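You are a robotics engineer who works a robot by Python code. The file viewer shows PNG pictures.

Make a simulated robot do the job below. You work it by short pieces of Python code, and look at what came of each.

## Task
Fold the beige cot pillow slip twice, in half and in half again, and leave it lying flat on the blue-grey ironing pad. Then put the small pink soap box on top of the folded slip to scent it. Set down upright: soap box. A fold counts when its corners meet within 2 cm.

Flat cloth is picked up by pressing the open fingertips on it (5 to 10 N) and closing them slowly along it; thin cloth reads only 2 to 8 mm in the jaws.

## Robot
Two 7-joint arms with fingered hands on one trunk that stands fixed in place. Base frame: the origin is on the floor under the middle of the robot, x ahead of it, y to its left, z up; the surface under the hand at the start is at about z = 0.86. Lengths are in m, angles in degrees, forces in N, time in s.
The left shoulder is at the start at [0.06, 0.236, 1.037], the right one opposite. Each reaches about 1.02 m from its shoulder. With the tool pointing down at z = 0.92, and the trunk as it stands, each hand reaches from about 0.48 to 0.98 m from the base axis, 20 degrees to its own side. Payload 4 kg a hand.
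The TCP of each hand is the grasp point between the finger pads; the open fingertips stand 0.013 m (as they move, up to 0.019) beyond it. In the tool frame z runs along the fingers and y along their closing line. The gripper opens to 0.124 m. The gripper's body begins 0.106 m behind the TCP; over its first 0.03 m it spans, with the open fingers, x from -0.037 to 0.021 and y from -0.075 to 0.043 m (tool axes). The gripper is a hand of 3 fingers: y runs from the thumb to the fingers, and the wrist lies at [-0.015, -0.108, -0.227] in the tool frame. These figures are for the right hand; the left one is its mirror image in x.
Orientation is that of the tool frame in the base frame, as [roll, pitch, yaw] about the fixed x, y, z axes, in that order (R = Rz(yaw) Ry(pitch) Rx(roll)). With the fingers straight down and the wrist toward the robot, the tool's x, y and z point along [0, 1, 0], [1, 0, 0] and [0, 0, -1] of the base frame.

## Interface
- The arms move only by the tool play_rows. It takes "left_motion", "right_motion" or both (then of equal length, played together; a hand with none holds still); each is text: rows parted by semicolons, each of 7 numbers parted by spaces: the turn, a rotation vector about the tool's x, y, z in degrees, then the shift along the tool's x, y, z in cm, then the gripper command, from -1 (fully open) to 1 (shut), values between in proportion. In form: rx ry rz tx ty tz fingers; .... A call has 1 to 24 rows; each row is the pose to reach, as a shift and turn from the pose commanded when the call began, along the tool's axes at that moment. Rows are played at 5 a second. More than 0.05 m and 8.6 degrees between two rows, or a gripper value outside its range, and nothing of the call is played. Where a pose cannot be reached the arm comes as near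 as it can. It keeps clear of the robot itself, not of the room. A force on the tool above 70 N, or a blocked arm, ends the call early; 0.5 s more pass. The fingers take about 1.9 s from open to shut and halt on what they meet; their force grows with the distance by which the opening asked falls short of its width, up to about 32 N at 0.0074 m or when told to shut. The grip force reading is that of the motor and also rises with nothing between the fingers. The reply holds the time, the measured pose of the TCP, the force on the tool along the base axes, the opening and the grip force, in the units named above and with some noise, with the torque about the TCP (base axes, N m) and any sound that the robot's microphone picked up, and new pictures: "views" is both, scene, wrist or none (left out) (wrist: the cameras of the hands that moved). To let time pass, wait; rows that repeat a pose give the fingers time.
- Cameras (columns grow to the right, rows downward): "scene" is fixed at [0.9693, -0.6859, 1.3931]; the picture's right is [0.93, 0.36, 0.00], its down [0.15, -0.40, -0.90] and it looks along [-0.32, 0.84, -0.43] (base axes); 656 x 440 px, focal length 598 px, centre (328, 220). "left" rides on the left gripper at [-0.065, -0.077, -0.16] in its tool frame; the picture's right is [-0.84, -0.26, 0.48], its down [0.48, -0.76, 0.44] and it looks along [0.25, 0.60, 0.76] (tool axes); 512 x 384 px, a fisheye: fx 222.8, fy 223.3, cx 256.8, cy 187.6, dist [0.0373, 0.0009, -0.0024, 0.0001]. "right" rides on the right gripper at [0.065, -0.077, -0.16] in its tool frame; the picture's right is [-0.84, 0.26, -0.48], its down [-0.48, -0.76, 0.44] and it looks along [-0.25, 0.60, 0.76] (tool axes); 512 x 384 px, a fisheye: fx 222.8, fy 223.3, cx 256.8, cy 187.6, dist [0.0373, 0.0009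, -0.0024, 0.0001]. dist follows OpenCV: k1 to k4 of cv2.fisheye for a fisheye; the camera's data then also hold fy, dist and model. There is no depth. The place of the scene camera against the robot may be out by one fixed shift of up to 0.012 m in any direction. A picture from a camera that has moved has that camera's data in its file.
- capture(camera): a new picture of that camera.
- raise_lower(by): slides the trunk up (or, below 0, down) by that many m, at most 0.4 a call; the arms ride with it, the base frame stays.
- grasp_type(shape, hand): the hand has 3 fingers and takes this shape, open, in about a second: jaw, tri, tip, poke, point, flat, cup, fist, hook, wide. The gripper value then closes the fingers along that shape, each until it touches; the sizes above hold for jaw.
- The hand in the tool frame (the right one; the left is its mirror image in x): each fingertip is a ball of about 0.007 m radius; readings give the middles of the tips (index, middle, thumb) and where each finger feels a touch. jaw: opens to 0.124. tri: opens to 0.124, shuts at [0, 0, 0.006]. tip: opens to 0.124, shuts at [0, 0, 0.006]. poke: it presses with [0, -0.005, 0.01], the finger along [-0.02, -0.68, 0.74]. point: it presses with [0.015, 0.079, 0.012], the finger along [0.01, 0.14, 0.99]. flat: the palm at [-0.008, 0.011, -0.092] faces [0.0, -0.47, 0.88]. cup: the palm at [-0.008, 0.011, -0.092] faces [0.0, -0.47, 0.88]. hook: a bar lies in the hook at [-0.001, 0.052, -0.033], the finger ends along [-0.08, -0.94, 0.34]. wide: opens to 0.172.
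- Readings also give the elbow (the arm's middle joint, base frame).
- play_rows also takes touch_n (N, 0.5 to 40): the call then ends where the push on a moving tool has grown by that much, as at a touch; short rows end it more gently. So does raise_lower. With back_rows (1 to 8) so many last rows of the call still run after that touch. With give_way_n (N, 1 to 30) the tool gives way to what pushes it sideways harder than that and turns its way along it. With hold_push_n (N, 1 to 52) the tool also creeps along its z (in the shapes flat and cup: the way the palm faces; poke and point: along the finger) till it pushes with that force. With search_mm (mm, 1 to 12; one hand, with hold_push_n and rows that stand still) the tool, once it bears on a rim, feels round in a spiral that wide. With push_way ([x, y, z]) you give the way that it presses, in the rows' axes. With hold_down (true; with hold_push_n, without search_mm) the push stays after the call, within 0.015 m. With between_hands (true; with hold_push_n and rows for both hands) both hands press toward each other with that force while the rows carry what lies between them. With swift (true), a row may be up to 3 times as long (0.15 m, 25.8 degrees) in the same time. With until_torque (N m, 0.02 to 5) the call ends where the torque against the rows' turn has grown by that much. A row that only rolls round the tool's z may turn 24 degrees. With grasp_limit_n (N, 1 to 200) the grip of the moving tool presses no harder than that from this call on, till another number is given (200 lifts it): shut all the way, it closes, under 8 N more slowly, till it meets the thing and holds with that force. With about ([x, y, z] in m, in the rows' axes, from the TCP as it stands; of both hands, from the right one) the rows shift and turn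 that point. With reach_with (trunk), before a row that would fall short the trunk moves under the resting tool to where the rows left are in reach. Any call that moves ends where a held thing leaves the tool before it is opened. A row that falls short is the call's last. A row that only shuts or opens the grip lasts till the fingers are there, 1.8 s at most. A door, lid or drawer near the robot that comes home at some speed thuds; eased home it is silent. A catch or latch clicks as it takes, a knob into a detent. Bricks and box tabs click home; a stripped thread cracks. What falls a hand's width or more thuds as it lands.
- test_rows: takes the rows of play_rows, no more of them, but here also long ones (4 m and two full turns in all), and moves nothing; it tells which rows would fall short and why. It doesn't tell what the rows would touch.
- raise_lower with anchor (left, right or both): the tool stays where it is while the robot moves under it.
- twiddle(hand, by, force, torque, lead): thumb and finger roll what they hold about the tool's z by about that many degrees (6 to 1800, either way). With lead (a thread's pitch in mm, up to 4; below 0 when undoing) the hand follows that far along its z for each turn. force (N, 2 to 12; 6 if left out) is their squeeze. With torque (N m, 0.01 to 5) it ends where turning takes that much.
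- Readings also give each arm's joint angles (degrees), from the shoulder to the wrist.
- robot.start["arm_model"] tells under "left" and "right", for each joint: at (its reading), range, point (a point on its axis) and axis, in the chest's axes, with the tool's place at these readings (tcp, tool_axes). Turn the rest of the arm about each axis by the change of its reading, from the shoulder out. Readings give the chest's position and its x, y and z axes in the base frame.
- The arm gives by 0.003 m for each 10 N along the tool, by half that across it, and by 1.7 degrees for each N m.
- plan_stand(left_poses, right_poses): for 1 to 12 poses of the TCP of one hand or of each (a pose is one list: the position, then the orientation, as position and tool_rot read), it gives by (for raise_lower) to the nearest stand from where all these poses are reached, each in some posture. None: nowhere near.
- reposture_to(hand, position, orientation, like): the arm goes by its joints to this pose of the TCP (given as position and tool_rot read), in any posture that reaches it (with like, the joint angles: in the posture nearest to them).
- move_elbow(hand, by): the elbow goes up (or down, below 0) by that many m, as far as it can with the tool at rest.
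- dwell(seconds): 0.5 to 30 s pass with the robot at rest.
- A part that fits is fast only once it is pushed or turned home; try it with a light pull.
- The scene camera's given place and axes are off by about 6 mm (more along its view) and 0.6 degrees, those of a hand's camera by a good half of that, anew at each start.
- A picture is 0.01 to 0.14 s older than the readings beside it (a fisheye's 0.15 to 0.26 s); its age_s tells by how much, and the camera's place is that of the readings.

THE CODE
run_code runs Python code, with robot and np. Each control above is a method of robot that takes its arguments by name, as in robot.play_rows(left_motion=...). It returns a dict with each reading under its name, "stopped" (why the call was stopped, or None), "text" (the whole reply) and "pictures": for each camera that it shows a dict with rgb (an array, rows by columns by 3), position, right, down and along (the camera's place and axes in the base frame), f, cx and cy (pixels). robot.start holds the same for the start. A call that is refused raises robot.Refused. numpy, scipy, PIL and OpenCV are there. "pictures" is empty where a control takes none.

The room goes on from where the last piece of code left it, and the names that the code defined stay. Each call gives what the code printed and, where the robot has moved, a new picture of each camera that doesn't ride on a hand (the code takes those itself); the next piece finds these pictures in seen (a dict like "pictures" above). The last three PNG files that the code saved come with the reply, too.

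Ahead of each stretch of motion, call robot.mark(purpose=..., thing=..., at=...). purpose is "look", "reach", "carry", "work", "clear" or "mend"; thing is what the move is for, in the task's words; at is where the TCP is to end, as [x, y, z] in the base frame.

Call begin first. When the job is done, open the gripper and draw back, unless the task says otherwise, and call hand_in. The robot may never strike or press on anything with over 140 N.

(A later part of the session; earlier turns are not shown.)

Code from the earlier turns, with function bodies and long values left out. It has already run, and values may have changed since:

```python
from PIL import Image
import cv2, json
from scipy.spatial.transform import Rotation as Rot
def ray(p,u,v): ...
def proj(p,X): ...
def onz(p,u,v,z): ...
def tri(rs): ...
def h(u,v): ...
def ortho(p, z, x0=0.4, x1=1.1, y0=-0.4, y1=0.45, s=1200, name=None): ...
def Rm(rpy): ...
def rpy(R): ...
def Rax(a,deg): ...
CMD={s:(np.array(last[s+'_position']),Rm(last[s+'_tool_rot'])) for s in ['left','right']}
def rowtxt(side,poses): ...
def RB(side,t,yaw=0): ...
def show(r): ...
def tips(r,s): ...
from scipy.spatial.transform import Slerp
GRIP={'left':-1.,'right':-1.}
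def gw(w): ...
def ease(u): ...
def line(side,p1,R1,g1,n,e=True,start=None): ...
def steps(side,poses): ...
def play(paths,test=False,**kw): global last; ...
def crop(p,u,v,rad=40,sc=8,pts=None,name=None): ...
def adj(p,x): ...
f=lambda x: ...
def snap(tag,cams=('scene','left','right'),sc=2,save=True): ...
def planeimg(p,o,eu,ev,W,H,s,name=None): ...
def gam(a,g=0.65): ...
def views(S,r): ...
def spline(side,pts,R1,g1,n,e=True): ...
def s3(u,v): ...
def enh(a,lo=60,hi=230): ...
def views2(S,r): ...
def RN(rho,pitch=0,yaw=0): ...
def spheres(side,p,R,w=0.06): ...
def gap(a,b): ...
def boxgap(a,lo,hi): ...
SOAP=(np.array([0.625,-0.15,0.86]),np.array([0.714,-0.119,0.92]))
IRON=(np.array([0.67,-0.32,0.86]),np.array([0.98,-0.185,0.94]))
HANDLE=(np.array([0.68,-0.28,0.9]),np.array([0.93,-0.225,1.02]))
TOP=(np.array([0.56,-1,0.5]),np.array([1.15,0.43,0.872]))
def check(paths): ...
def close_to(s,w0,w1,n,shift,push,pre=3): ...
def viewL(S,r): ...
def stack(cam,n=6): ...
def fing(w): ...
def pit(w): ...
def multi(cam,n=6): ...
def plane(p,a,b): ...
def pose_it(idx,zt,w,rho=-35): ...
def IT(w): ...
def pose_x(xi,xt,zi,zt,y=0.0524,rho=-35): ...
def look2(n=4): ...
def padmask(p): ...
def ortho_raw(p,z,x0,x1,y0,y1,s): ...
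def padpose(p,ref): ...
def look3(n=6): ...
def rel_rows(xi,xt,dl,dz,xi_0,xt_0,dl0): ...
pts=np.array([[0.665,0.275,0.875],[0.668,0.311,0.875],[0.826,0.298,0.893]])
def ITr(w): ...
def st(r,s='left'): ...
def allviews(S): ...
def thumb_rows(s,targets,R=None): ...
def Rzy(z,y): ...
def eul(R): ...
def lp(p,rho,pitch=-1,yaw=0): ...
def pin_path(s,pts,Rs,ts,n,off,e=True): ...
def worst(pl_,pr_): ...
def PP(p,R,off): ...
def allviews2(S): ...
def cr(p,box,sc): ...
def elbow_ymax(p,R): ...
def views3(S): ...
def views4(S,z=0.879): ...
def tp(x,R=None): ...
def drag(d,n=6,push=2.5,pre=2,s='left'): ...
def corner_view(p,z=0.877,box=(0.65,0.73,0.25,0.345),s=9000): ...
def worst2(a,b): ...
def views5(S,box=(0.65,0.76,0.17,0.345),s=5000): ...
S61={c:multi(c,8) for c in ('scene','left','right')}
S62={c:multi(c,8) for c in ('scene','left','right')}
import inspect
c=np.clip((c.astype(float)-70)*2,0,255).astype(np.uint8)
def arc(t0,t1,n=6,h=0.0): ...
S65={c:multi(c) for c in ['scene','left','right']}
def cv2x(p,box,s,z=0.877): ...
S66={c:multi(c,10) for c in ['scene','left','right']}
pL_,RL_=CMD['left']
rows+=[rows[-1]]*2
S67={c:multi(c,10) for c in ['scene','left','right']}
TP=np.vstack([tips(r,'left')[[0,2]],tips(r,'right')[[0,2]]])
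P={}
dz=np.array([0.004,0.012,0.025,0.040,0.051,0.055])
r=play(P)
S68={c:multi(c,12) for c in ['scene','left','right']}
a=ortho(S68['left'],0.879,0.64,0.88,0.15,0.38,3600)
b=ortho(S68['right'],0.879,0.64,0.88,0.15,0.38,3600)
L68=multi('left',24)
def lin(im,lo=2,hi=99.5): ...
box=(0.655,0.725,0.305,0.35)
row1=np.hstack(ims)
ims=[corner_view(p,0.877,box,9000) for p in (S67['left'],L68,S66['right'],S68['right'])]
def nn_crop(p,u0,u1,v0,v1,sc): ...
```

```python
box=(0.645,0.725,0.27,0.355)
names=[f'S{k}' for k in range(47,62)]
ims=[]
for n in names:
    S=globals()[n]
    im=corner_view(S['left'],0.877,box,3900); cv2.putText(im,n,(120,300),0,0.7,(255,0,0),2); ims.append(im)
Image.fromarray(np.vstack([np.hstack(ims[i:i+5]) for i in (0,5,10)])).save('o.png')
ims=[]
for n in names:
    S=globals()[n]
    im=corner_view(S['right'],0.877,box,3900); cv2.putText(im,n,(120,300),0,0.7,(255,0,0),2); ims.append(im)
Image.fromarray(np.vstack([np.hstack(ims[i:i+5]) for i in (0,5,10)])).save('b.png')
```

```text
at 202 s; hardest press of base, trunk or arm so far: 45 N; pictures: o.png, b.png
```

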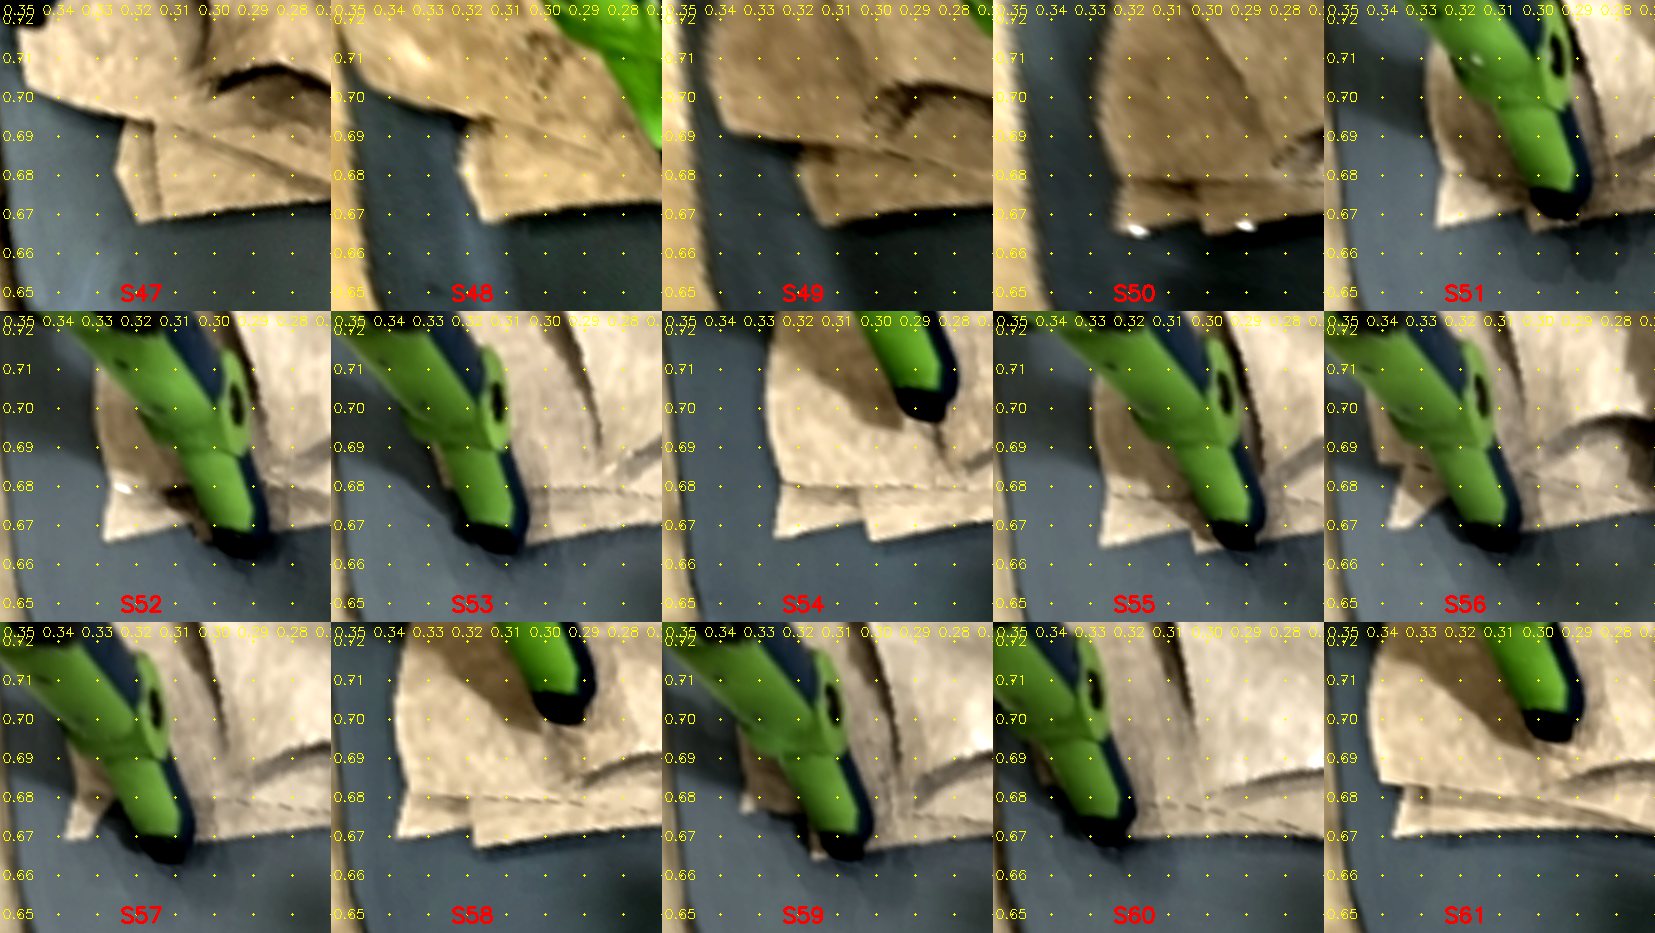

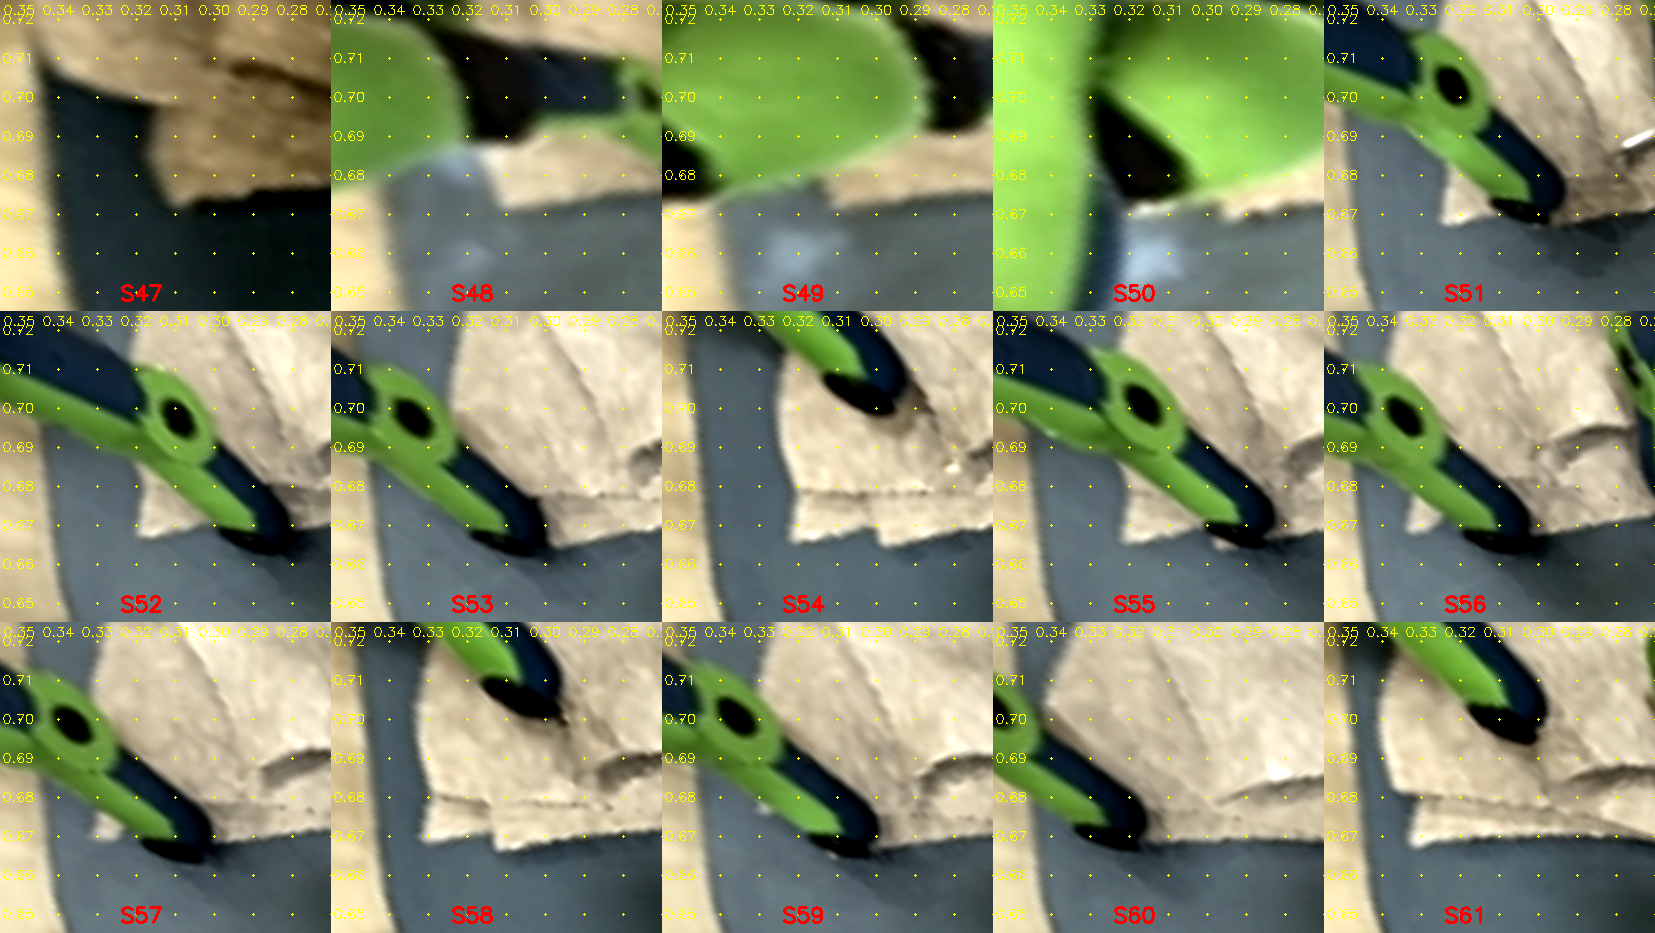

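```python
box=(0.63,0.75,0.25,0.37)
ims=[]
for k in range(22,47):
    S=globals().get(f'S{k}')
    if not isinstance(S,dict) or 'left' not in S: continue
    im=corner_view(S['left'],0.875,box,2600); cv2.putText(im,f'S{k}',(120,300),0,0.7,(255,0,0),2); ims.append(im)
while len(ims)%5: ims.append(ims[0]*0)
Image.fromarray(np.vstack([np.hstack(ims[i:i+5]) for i in range(0,len(ims),5)])).save('o.png')
def big(n,box=(0.655,0.705,0.295,0.345)):
    im=corner_view(globals()[n]['left'],0.875,box,8000); cv2.putText(im,n,(120,380),0,0.7,(255,0,0),2); return im
Image.fromarray(np.vstack([np.hstack([big(n) for n in ns]) for ns in (['S47','S48','S49','S50'],['S53','S54','S56','S57'],['S58','S59','S61','S68'])])).save('b.png')
```

```text
at 202 s; hardest press of base, trunk or arm so far: 45 N; pictures: o.png, b.png
```

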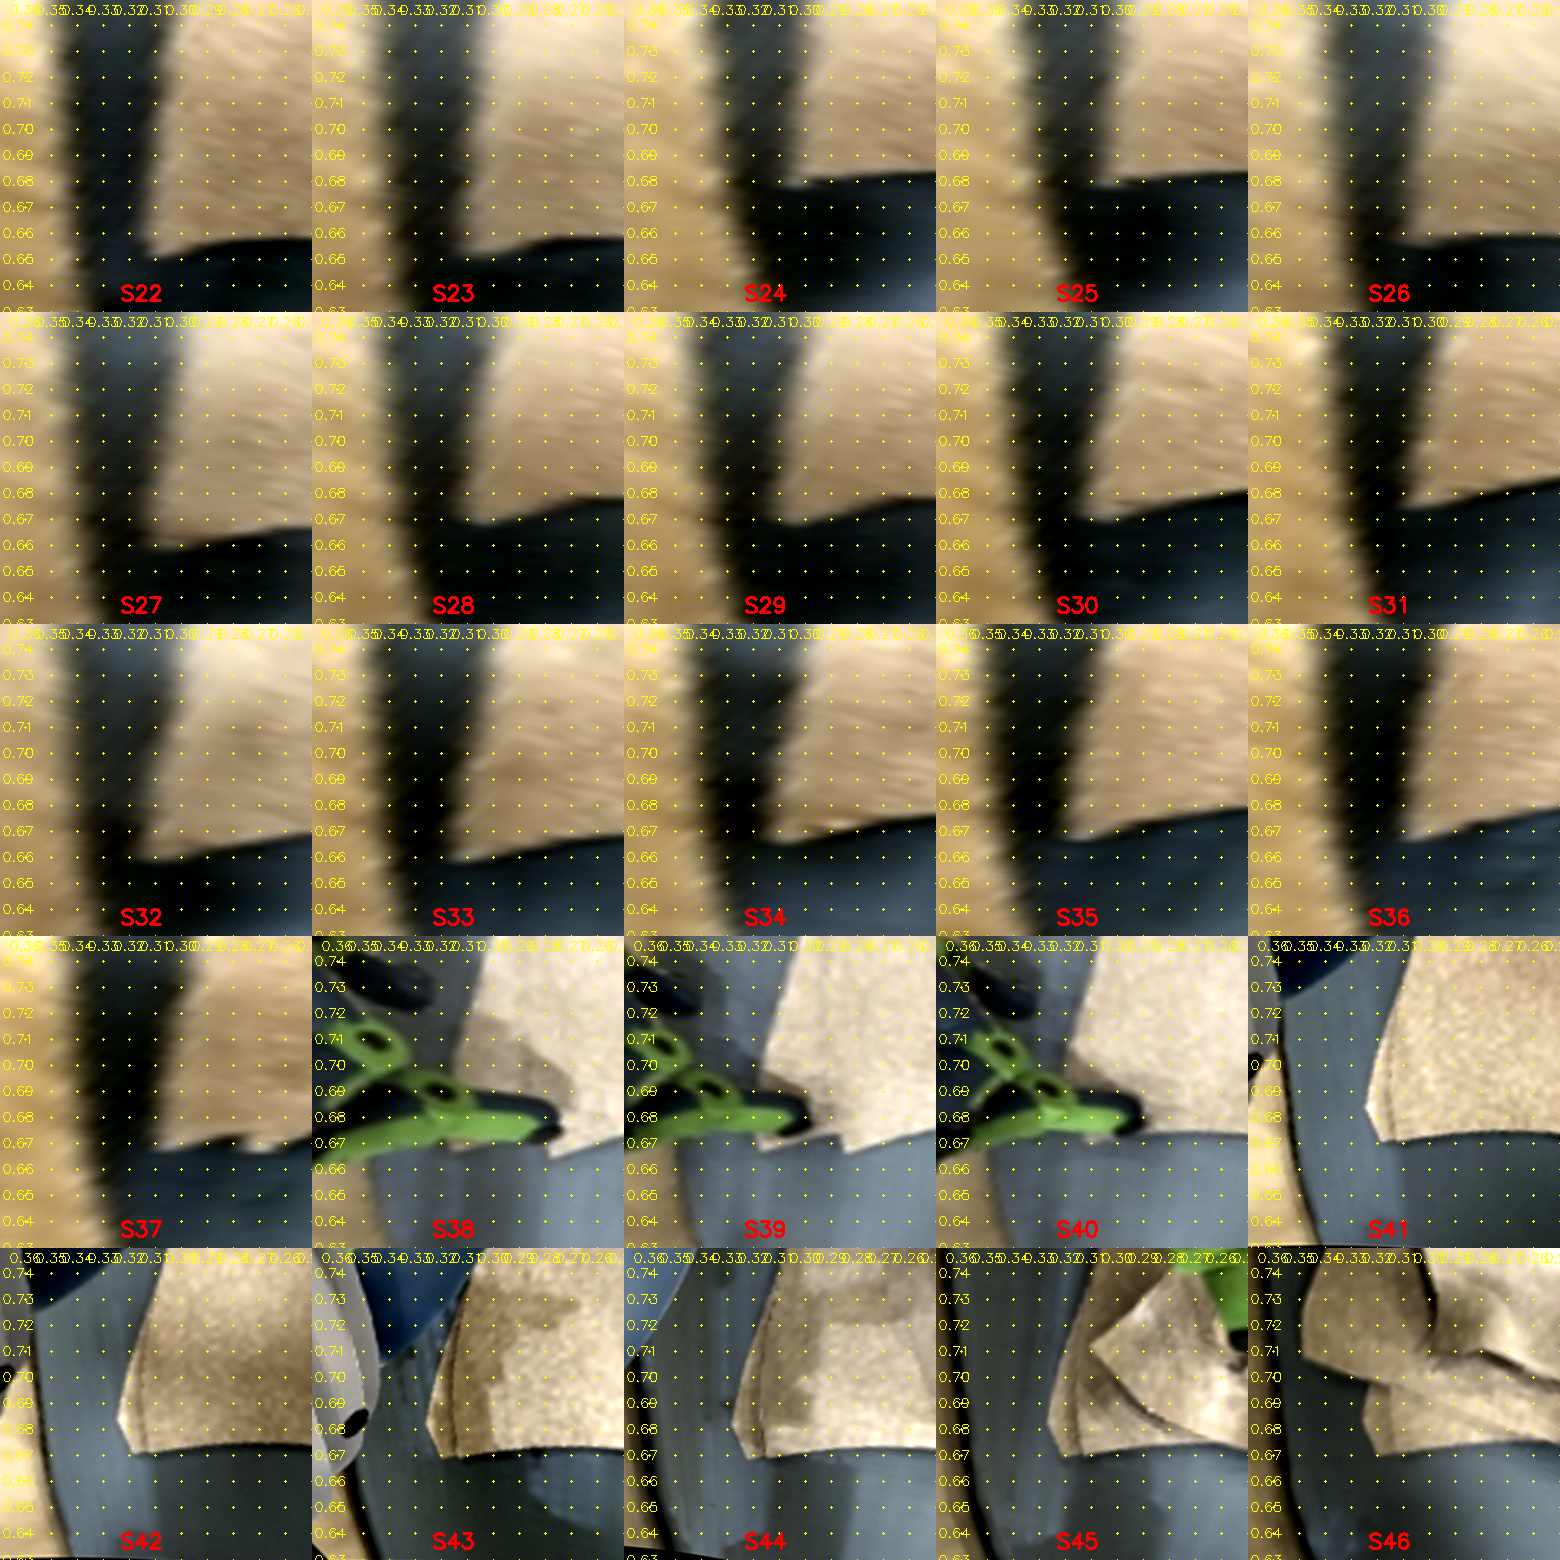

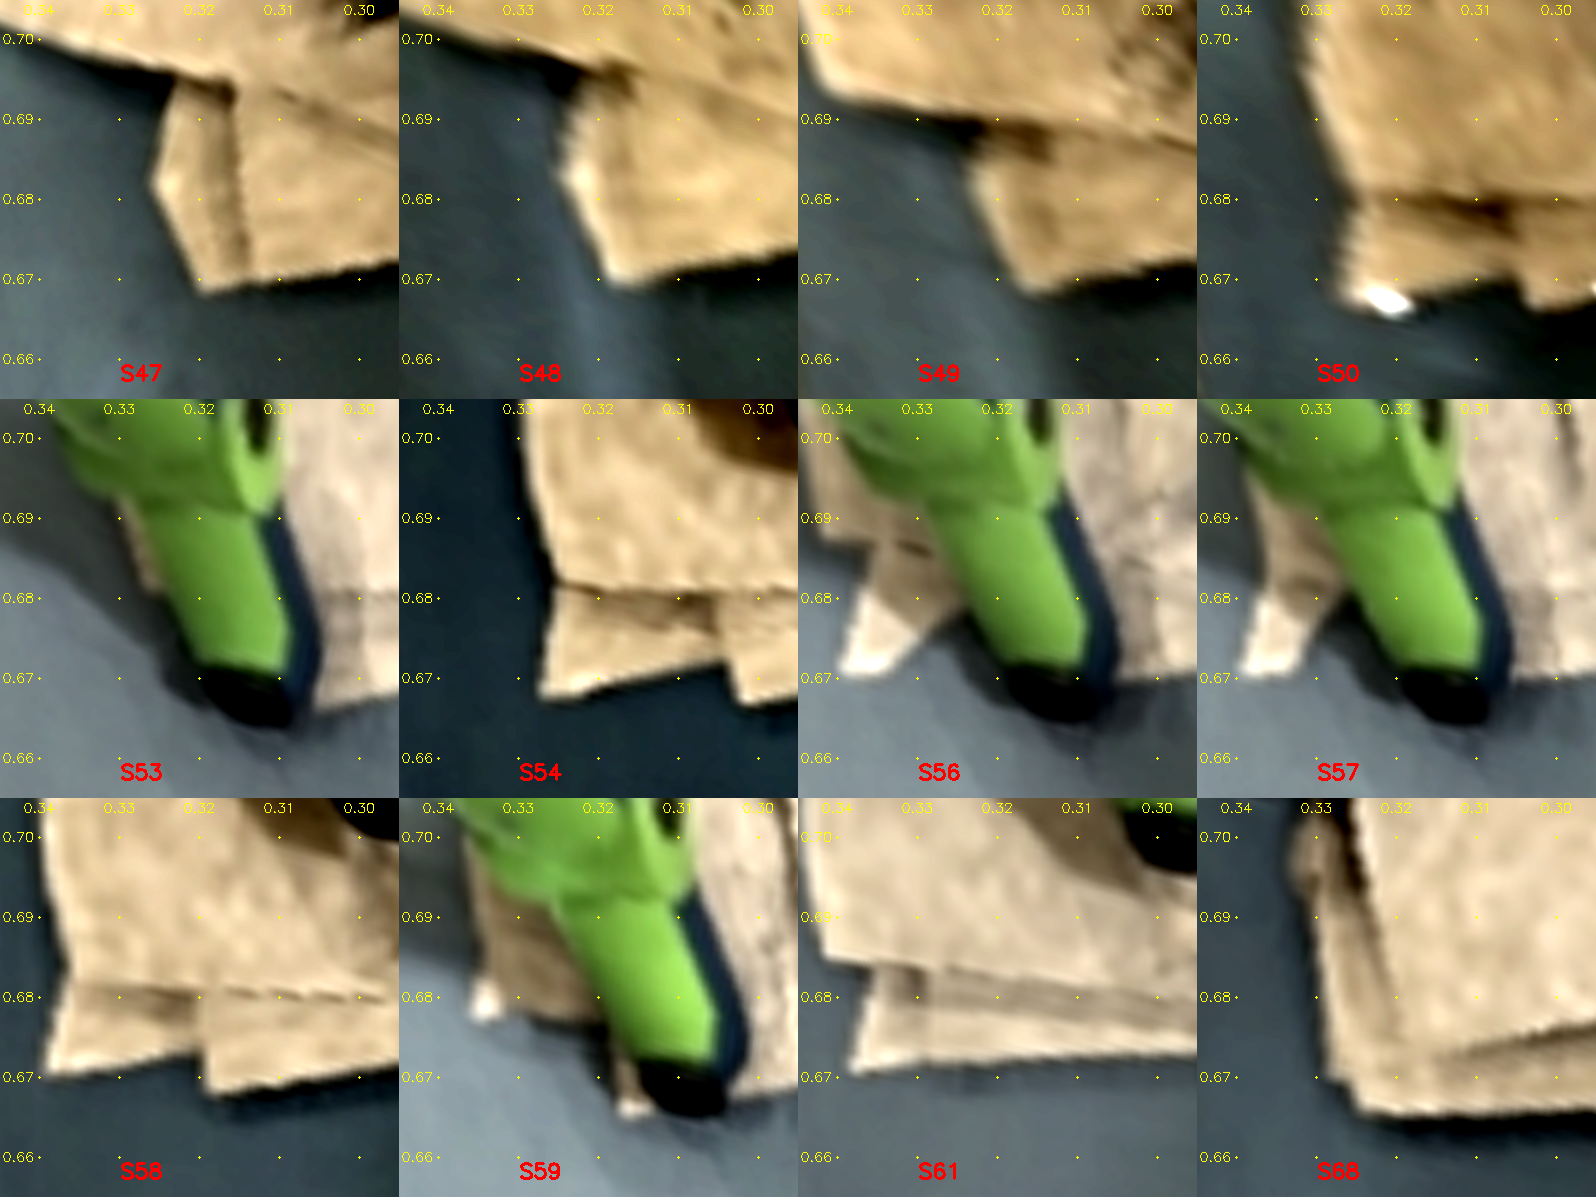

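```python
print(SOAP,IRON,HANDLE,TOP); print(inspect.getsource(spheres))
for s in ['left','right']: CMD[s]=(np.array(r[s+'_position']),Rm(r[s+'_tool_rot']))
for t in (15,25):
    Rs=RB('right',t)
    print(t,Rot.from_matrix(CMD['right'][1].T@Rs).magnitude()*57.3)
    seq=[([0.665,-0.1345,0.98],Rs,0),([0.6695,-0.1345,0.903],Rs,0),([0.68,-0.1,1.0],Rs,0),([0.755,0.26,0.97],Rs,0),([0.755,0.26,0.92],Rs,0)]
    play({'right':seq},test=True)
sc_=S68['scene']
c=np.array([0.6695,-0.1345]); pts=np.array([[c[0]+a*0.044,c[1]+b*0.015,z] for a in(-1,1) for b in(-1,1) for z in(0.86,0.92)])
crop(sc_,280,360,60,8,pts,'a.png')
print(robot.start['left_position'],robot.start['left_tool_rot'],robot.start['right_position'],robot.start['right_tool_rot'])
```

```text
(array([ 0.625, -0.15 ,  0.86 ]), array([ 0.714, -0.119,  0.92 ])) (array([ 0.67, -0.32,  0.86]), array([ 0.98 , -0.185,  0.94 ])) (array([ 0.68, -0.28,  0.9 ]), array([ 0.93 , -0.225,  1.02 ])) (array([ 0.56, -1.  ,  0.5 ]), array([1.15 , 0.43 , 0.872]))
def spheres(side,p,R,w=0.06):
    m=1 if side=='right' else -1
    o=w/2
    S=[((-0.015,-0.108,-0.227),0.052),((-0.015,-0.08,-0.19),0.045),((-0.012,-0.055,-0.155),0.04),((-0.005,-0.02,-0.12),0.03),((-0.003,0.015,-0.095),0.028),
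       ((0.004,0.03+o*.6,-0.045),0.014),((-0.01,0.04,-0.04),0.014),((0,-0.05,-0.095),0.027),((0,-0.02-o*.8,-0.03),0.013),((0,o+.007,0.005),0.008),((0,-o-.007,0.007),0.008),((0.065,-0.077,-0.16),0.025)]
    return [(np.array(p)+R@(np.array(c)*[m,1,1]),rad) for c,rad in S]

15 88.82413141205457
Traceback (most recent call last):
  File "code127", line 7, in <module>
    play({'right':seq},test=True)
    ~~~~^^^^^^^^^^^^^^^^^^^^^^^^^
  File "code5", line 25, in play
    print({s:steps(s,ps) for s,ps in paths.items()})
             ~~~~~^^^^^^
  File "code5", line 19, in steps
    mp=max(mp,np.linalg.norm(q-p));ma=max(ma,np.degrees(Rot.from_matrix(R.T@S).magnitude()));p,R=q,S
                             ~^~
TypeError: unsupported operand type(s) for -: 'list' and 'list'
at 202 s; hardest press of base, trunk or arm so far: 45 N; pictures: none, as the robot has not moved
```

```python
A_=np.array
for t in (15,25):
    Rs=RB('right',t)
    print(t,Rot.from_matrix(CMD['right'][1].T@Rs).magnitude()*57.3)
    seq=[(A_([0.665,-0.1345,0.98]),Rs,0),(A_([0.6695,-0.1345,0.903]),Rs,0),(A_([0.68,-0.1,1.0]),Rs,0),(A_([0.755,0.26,0.97]),Rs,0),(A_([0.755,0.26,0.92]),Rs,0)]
    play({'right':seq},test=True)
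sc_=S68['scene']
c=np.array([0.6695,-0.1345]); pts=np.array([[c[0]+a*0.044,c[1]+b*0.015,z] for a in(-1,1) for b in(-1,1) for z in(0.86,0.92)])
crop(sc_,280,360,60,8,pts,'a.png')
print(robot.start['left_position'],robot.start['left_tool_rot'],robot.start['right_position'],robot.start['right_tool_rot'])
```

```text
15 88.82413141205457
{'right': (np.float64(0.369), np.float64(88.82))}
every row is in reach
right fingertips at the last pose, as now bent (base frame): [[0.757, 0.293, 0.915], [0.749, 0.254, 0.978], [0.757, 0.228, 0.913]]
25 92.83627198316483
{'right': (np.float64(0.369), np.float64(92.83))}
every row is in reach
right fingertips at the last pose, as now bent (base frame): [[0.758, 0.293, 0.915], [0.739, 0.254, 0.976], [0.759, 0.228, 0.913]]
[0.4944, 0.3311, 1.1245] [-179.8, 0.0, 89.9] [0.5786, -0.1223, 1.1658] [-179.9, 0.0, 90.1]
at 202 s; hardest press of base, trunk or arm so far: 45 N; pictures: scene, a.png
```

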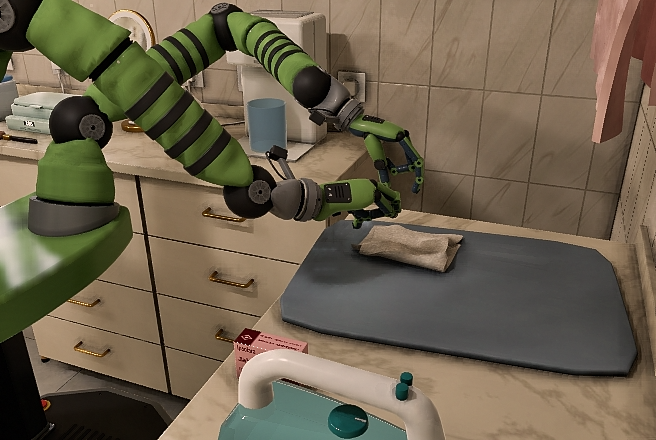

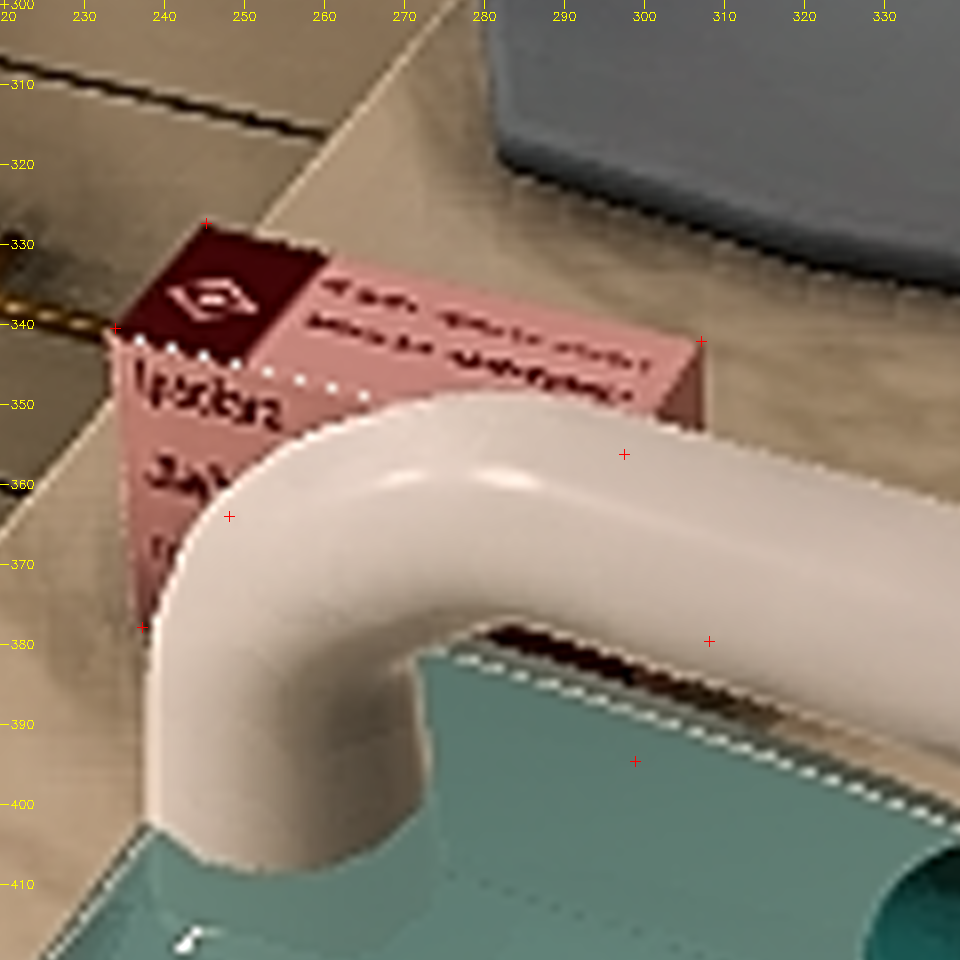

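```python
CMD['left']=(np.array(r['left_position']),Rm(r['left_tool_rot']))
tl=tips(r,'left')[2]
tg=np.array([0.684,0.3055,0.8818])
us=[0.08,0.3,0.58,0.8,0.93,0.98,1,1,1]
P={'left':thumb_rows('left',[np.r_[tl[:2]+(tg[:2]-tl[:2])*min(1,k/0.8),tl[2]+(tg[2]-tl[2])*k] for k in us])}
check(P)
robot.mark(purpose='reach',thing='pillow slip',at=list(map(float,P['left'][-1][0])))
r=play(P)
st(r,'left')
S69={c:multi(c,8) for c in ['left','right']}
box=(0.65,0.73,0.26,0.35)
Image.fromarray(np.hstack([corner_view(S69['left'],0.877,box,8000),corner_view(S69['right'],0.877,box,8000)])).save('o.png')
```

```text
hands [0.096 0.092 0.088 0.083 0.082 0.082 0.082 0.082 0.082]
left {'soap': np.float64(0.367), 'iron': np.float64(0.432), 'handle': np.float64(0.465)} top(body) 0.028
left idx [0.7437 0.312  0.905 ] thb [0.6838 0.3045 0.8816] w 0.049 F [0.2, -1.0, 2.6] tq [-0.02, 0.05, 0.03] grip 0.0 touch None | None
  pos [0.7119, 0.309, 0.8987] [159.8, 7.6, 92.9] cmd [0.7121 0.31   0.8989]
at 204 s; hardest press of base, trunk or arm so far: 45 N; pictures: scene, o.png
```

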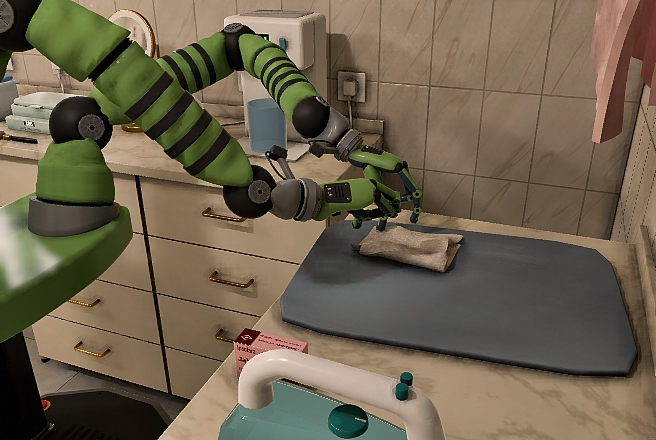

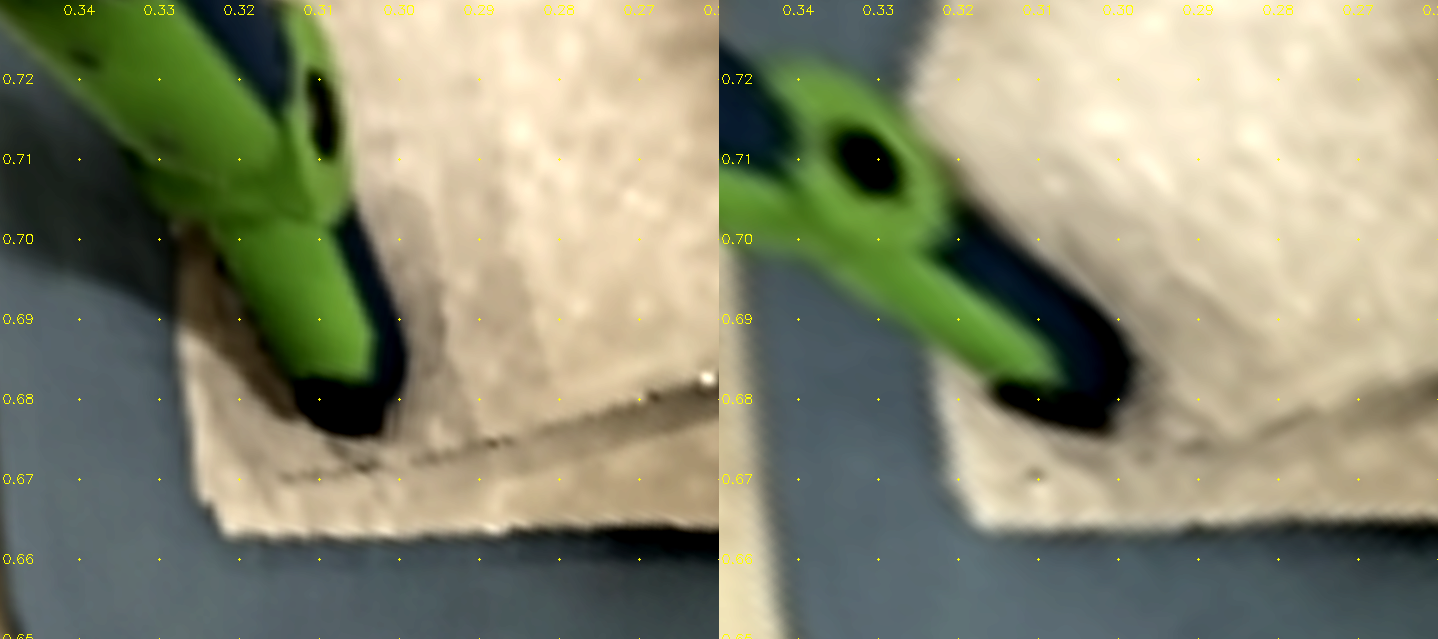

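```python
pL_,RL_=CMD['left']
rows=[]
for k in ease(np.arange(1,7)/6): rows.append(pL_+np.array([-0.003*k,0.0145*k,0.0003*min(1,3*k)]))
e_=rows[-1]
rows+=[e_,e_+[0,0,0.003],e_+[0,0,0.012],e_+[0,0,0.028],e_+[0,0,0.042],e_+[0,0,0.048]]
P={'left':[(q,RL_,GRIP['left']) for q in rows]}
print(elbow_ymax(e_,RL_))
robot.mark(purpose='work',thing='pillow slip',at=list(map(float,e_)))
r=play(P)
st(r,'left')
S70={c:multi(c,14) for c in ['scene','left','right']}
box=(0.65,0.73,0.27,0.35)
Image.fromarray(np.hstack([corner_view(p,0.877,box,6500) for p in (S68['left'],S70['left'],S70['right'])])).save('o.png')
Image.fromarray(gam(crop(S70['left'],325,250,90,6),0.85)).save('b.png')
Image.fromarray(gam(crop(S70['scene'],410,245,60,9),0.8)).save('a.png')
```

```text
0.592
left idx [0.7415 0.327  0.9531] thb [0.6808 0.3204 0.929 ] w 0.0496 F [-0.3, 0.1, 0.2] tq [0.02, 0.02, -0.01] grip 0.0 touch None | None
  pos [0.7097, 0.324, 0.9468] [159.8, 7.6, 92.9] cmd [0.7091 0.3245 0.9472]
at 207 s; hardest press of base, trunk or arm so far: 45 N; pictures: scene, o.png, b.png, a.png
```

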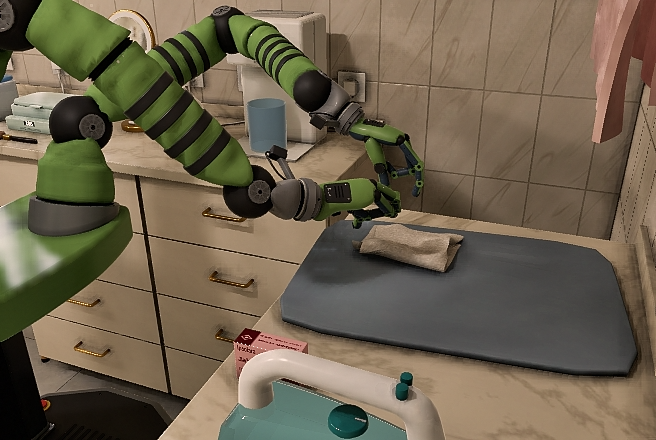

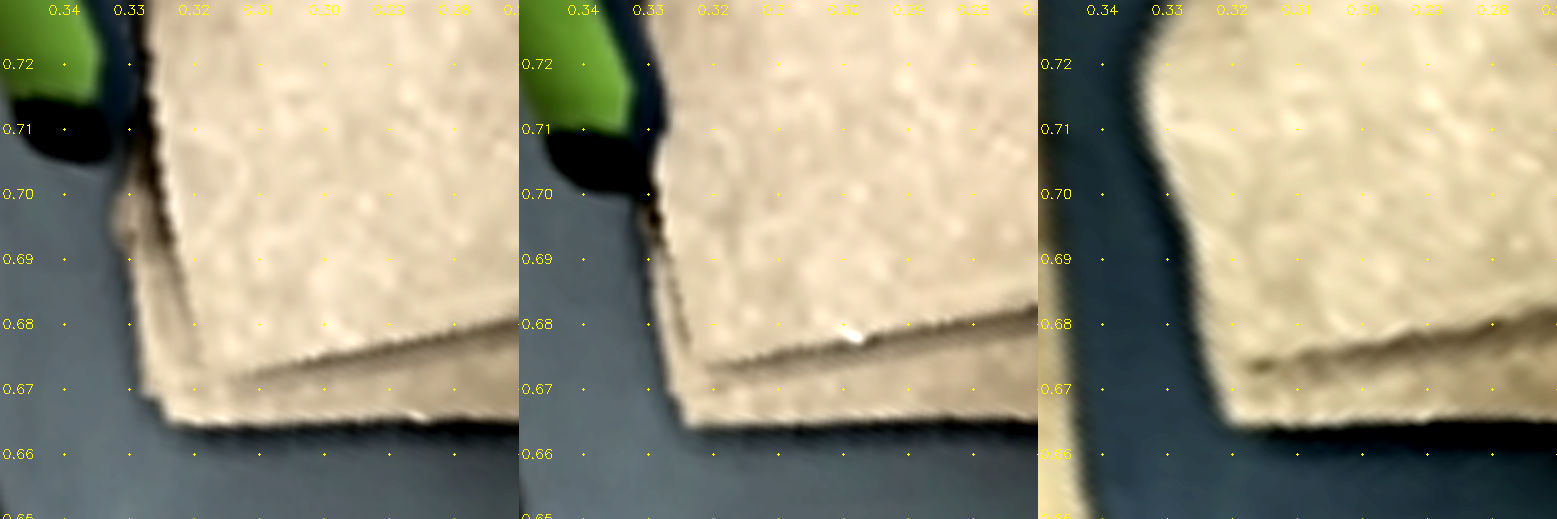

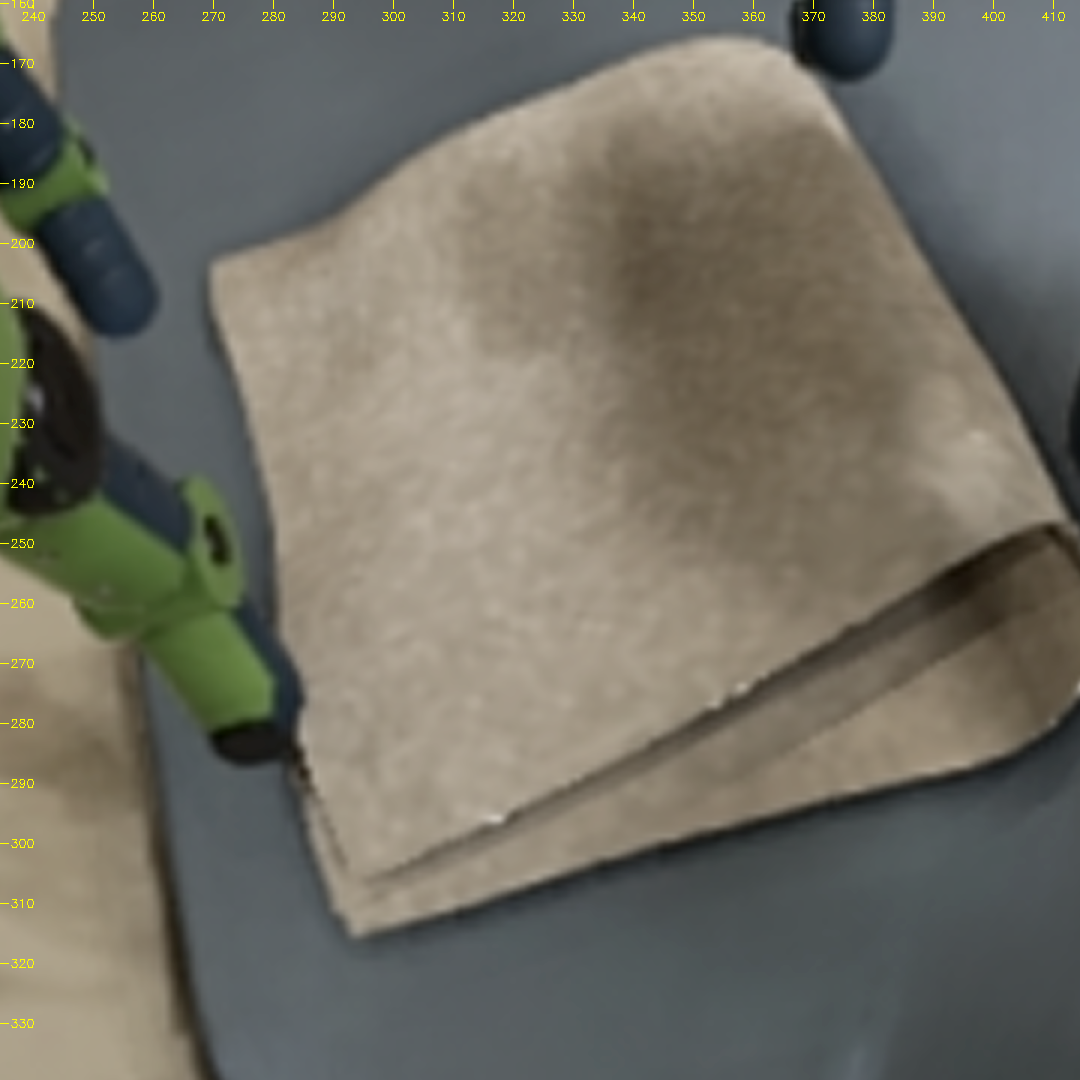

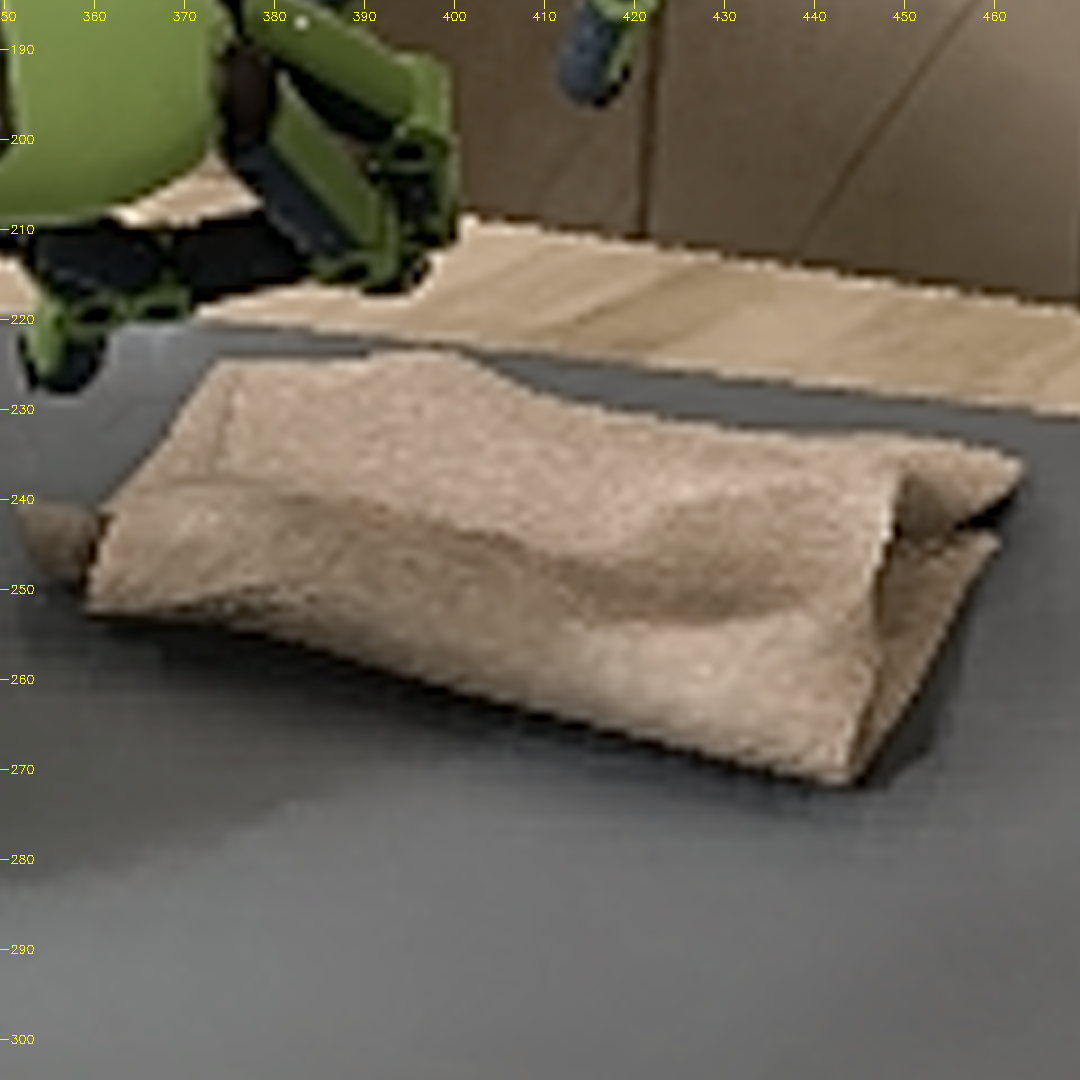

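```python
Lc,Rc2,Sc=S70['left'],S70['right'],S70['scene']
X,e=tri([ray(Lc,269.8,203),ray(Sc,463.3,236.3)]); print('C',X.round(4),np.round(e,4))
for z in (0.874,0.877,0.88): print('lower crease end',onz(Sc,460.3,244.5,z).round(4))
# far edge: intersect left-cam silhouette with scene edge
Lpts=[(280,199),(290,195.5),(300,189),(310,182),(320,177),(330,173),(340,168.5),(350,166),(358,166),(365,169),(372,175),(377,184)]
Spts=np.array([(463.3,236.3),(459,241),(455,244),(452,245),(450,240),(449,237),(448.5,242),(447,248),(446.3,252),(447,257),(445,263),(443.5,271)])
for u,v in Lpts:
    o,d=ray(Lc,u,v); out=[]
    for z in np.arange(0.876,0.92,0.001):
        Xp=o+d*(z-o[2])/d[2]; q=proj(Sc,Xp)[0]
        dd=min(np.linalg.norm(q-(a+(b-a)*np.clip((q-a)@(b-a)/((b-a)@(b-a)),0,1))) for a,b in zip(Spts[:-1],Spts[1:]))
        out.append((dd,*Xp))
    out=np.array(out); k=[i for i in range(1,len(out)-1) if out[i,0]<=out[i-1,0] and out[i,0]<=out[i+1,0] and out[i,0]<1.5]
    print((u,v),[out[i].round(3).tolist() for i in k])
a=ortho(Lc,0.88,0.64,0.88,0.15,0.38,3500); b=ortho(Rc2,0.88,0.64,0.88,0.15,0.38,3500)
Image.fromarray(gam(np.hstack([a,b]),0.8)).save('o.png')
```

```text
C [0.8359 0.334  0.8766] [0.0021 0.0021]
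lower crease end [0.8352 0.3003 0.874 ]
lower crease end [0.8359 0.2945 0.877 ]
lower crease end [0.8367 0.2887 0.88  ]
(280, 199) [[0.084, 0.835, 0.318, 0.88]]
(290, 195.5) [[0.077, 0.833, 0.302, 0.881]]
(300, 189) [[0.029, 0.832, 0.285, 0.886]]
(310, 182) [[0.454, 0.832, 0.269, 0.891], [0.275, 0.819, 0.269, 0.901]]
(320, 177) [[0.405, 0.829, 0.254, 0.895], [0.123, 0.825, 0.254, 0.898], [0.368, 0.821, 0.254, 0.901]]
(330, 173) [[0.425, 0.821, 0.24, 0.901]]
(340, 168.5) [[0.235, 0.824, 0.225, 0.9]]
(350, 166) [[0.21, 0.827, 0.21, 0.895]]
(358, 166) [[0.129, 0.827, 0.199, 0.89]]
(365, 169) [[0.241, 0.827, 0.19, 0.881]]
(372, 175) []
(377, 184) []
at 207 s; hardest press of base, trunk or arm so far: 45 N; pictures: o.png
```

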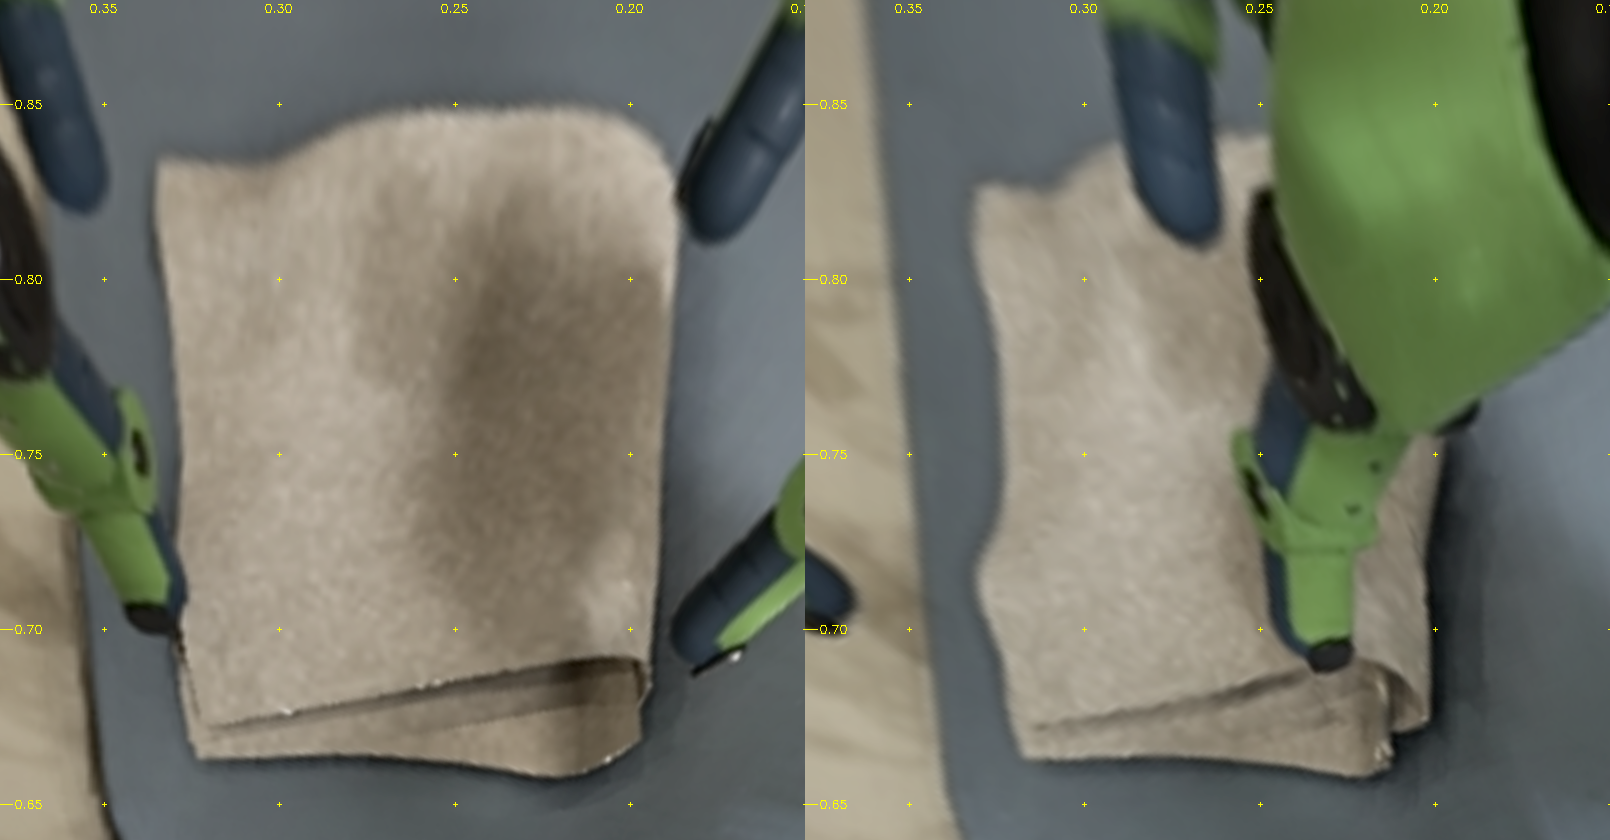

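```python
for s in ['left','right']: CMD[s]=(np.array(r[s+'_position']),Rm(r[s+'_tool_rot']))
THr=np.array([0.0003,-0.0330,0.0070])
Rf=RN(-30,22,9)
tr_=tips(r,'right')[2]; tl=tips(r,'left')[2]
W_=np.array([tr_,[0.745,0.235,0.934],[0.80,0.262,0.925],[0.815,0.260,0.905],[0.815,0.248,0.8845]])
d=np.r_[0,np.cumsum(np.linalg.norm(np.diff(W_,axis=0),axis=1))]; d/=d[-1]
from scipy.interpolate import PchipInterpolator
cs=PchipInterpolator(d,W_)
us=np.array([0.03,0.12,0.26,0.42,0.57,0.70,0.80,0.875,0.93,0.97,0.992,1,1,1])
sl=Slerp([0,1],Rot.from_matrix([CMD['right'][1],Rf]))
PR=[]
for k in us:
    Rk=sl(min(1,k/0.75)).as_matrix(); PR.append((cs(k)-Rk@THr,Rk,GRIP['right']))
tg=np.array([0.682,0.311,0.8820])
ul=[0.03,0.12,0.28,0.48,0.68,0.84,0.94,0.985,1,1,1,1,1,1]
PL=thumb_rows('left',[np.r_[tl[:2]+(tg[:2]-tl[:2])*min(1,k/0.8),tl[2]+(tg[2]-tl[2])*k] for k in ul])
P={'left':PL,'right':PR}
check(P); _=play(P,test=True)
print(np.round([cs(k) for k in us],3))
```

```text
hands [0.096 0.084 0.07  0.062 0.06  0.062 0.071 0.077 0.076 0.078 0.079 0.08
 0.08  0.08 ]
left {'soap': np.float64(0.372), 'iron': np.float64(0.437), 'handle': np.float64(0.469)} top(body) 0.029
right {'soap': np.float64(0.146), 'iron': np.float64(0.199), 'handle': np.float64(0.214)} top(body) 0.026
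{'left': (np.float64(0.0097), 0), 'right': (np.float64(0.0314), np.float64(2.82))}
every row is in reach
left fingertips at the last pose, as now bent (base frame): [[0.743, 0.318, 0.907], [0.683, 0.33, 0.95], [0.683, 0.312, 0.883]]
right fingertips at the last pose, as now bent (base frame): [[0.875, 0.256, 0.91], [0.827, 0.209, 0.941], [0.816, 0.248, 0.884]]
[[0.674 0.204 0.934]
 [0.69  0.211 0.934]
 [0.715 0.222 0.934]
 [0.743 0.234 0.934]
 [0.771 0.25  0.932]
 [0.793 0.261 0.927]
 [0.808 0.262 0.919]
 [0.815 0.26  0.905]
 [0.815 0.257 0.896]
 [0.815 0.252 0.89 ]
 [0.815 0.249 0.886]
 [0.815 0.248 0.884]
 [0.815 0.248 0.884]
 [0.815 0.248 0.884]]
at 207 s; hardest press of base, trunk or arm so far: 45 N; pictures: scene
```

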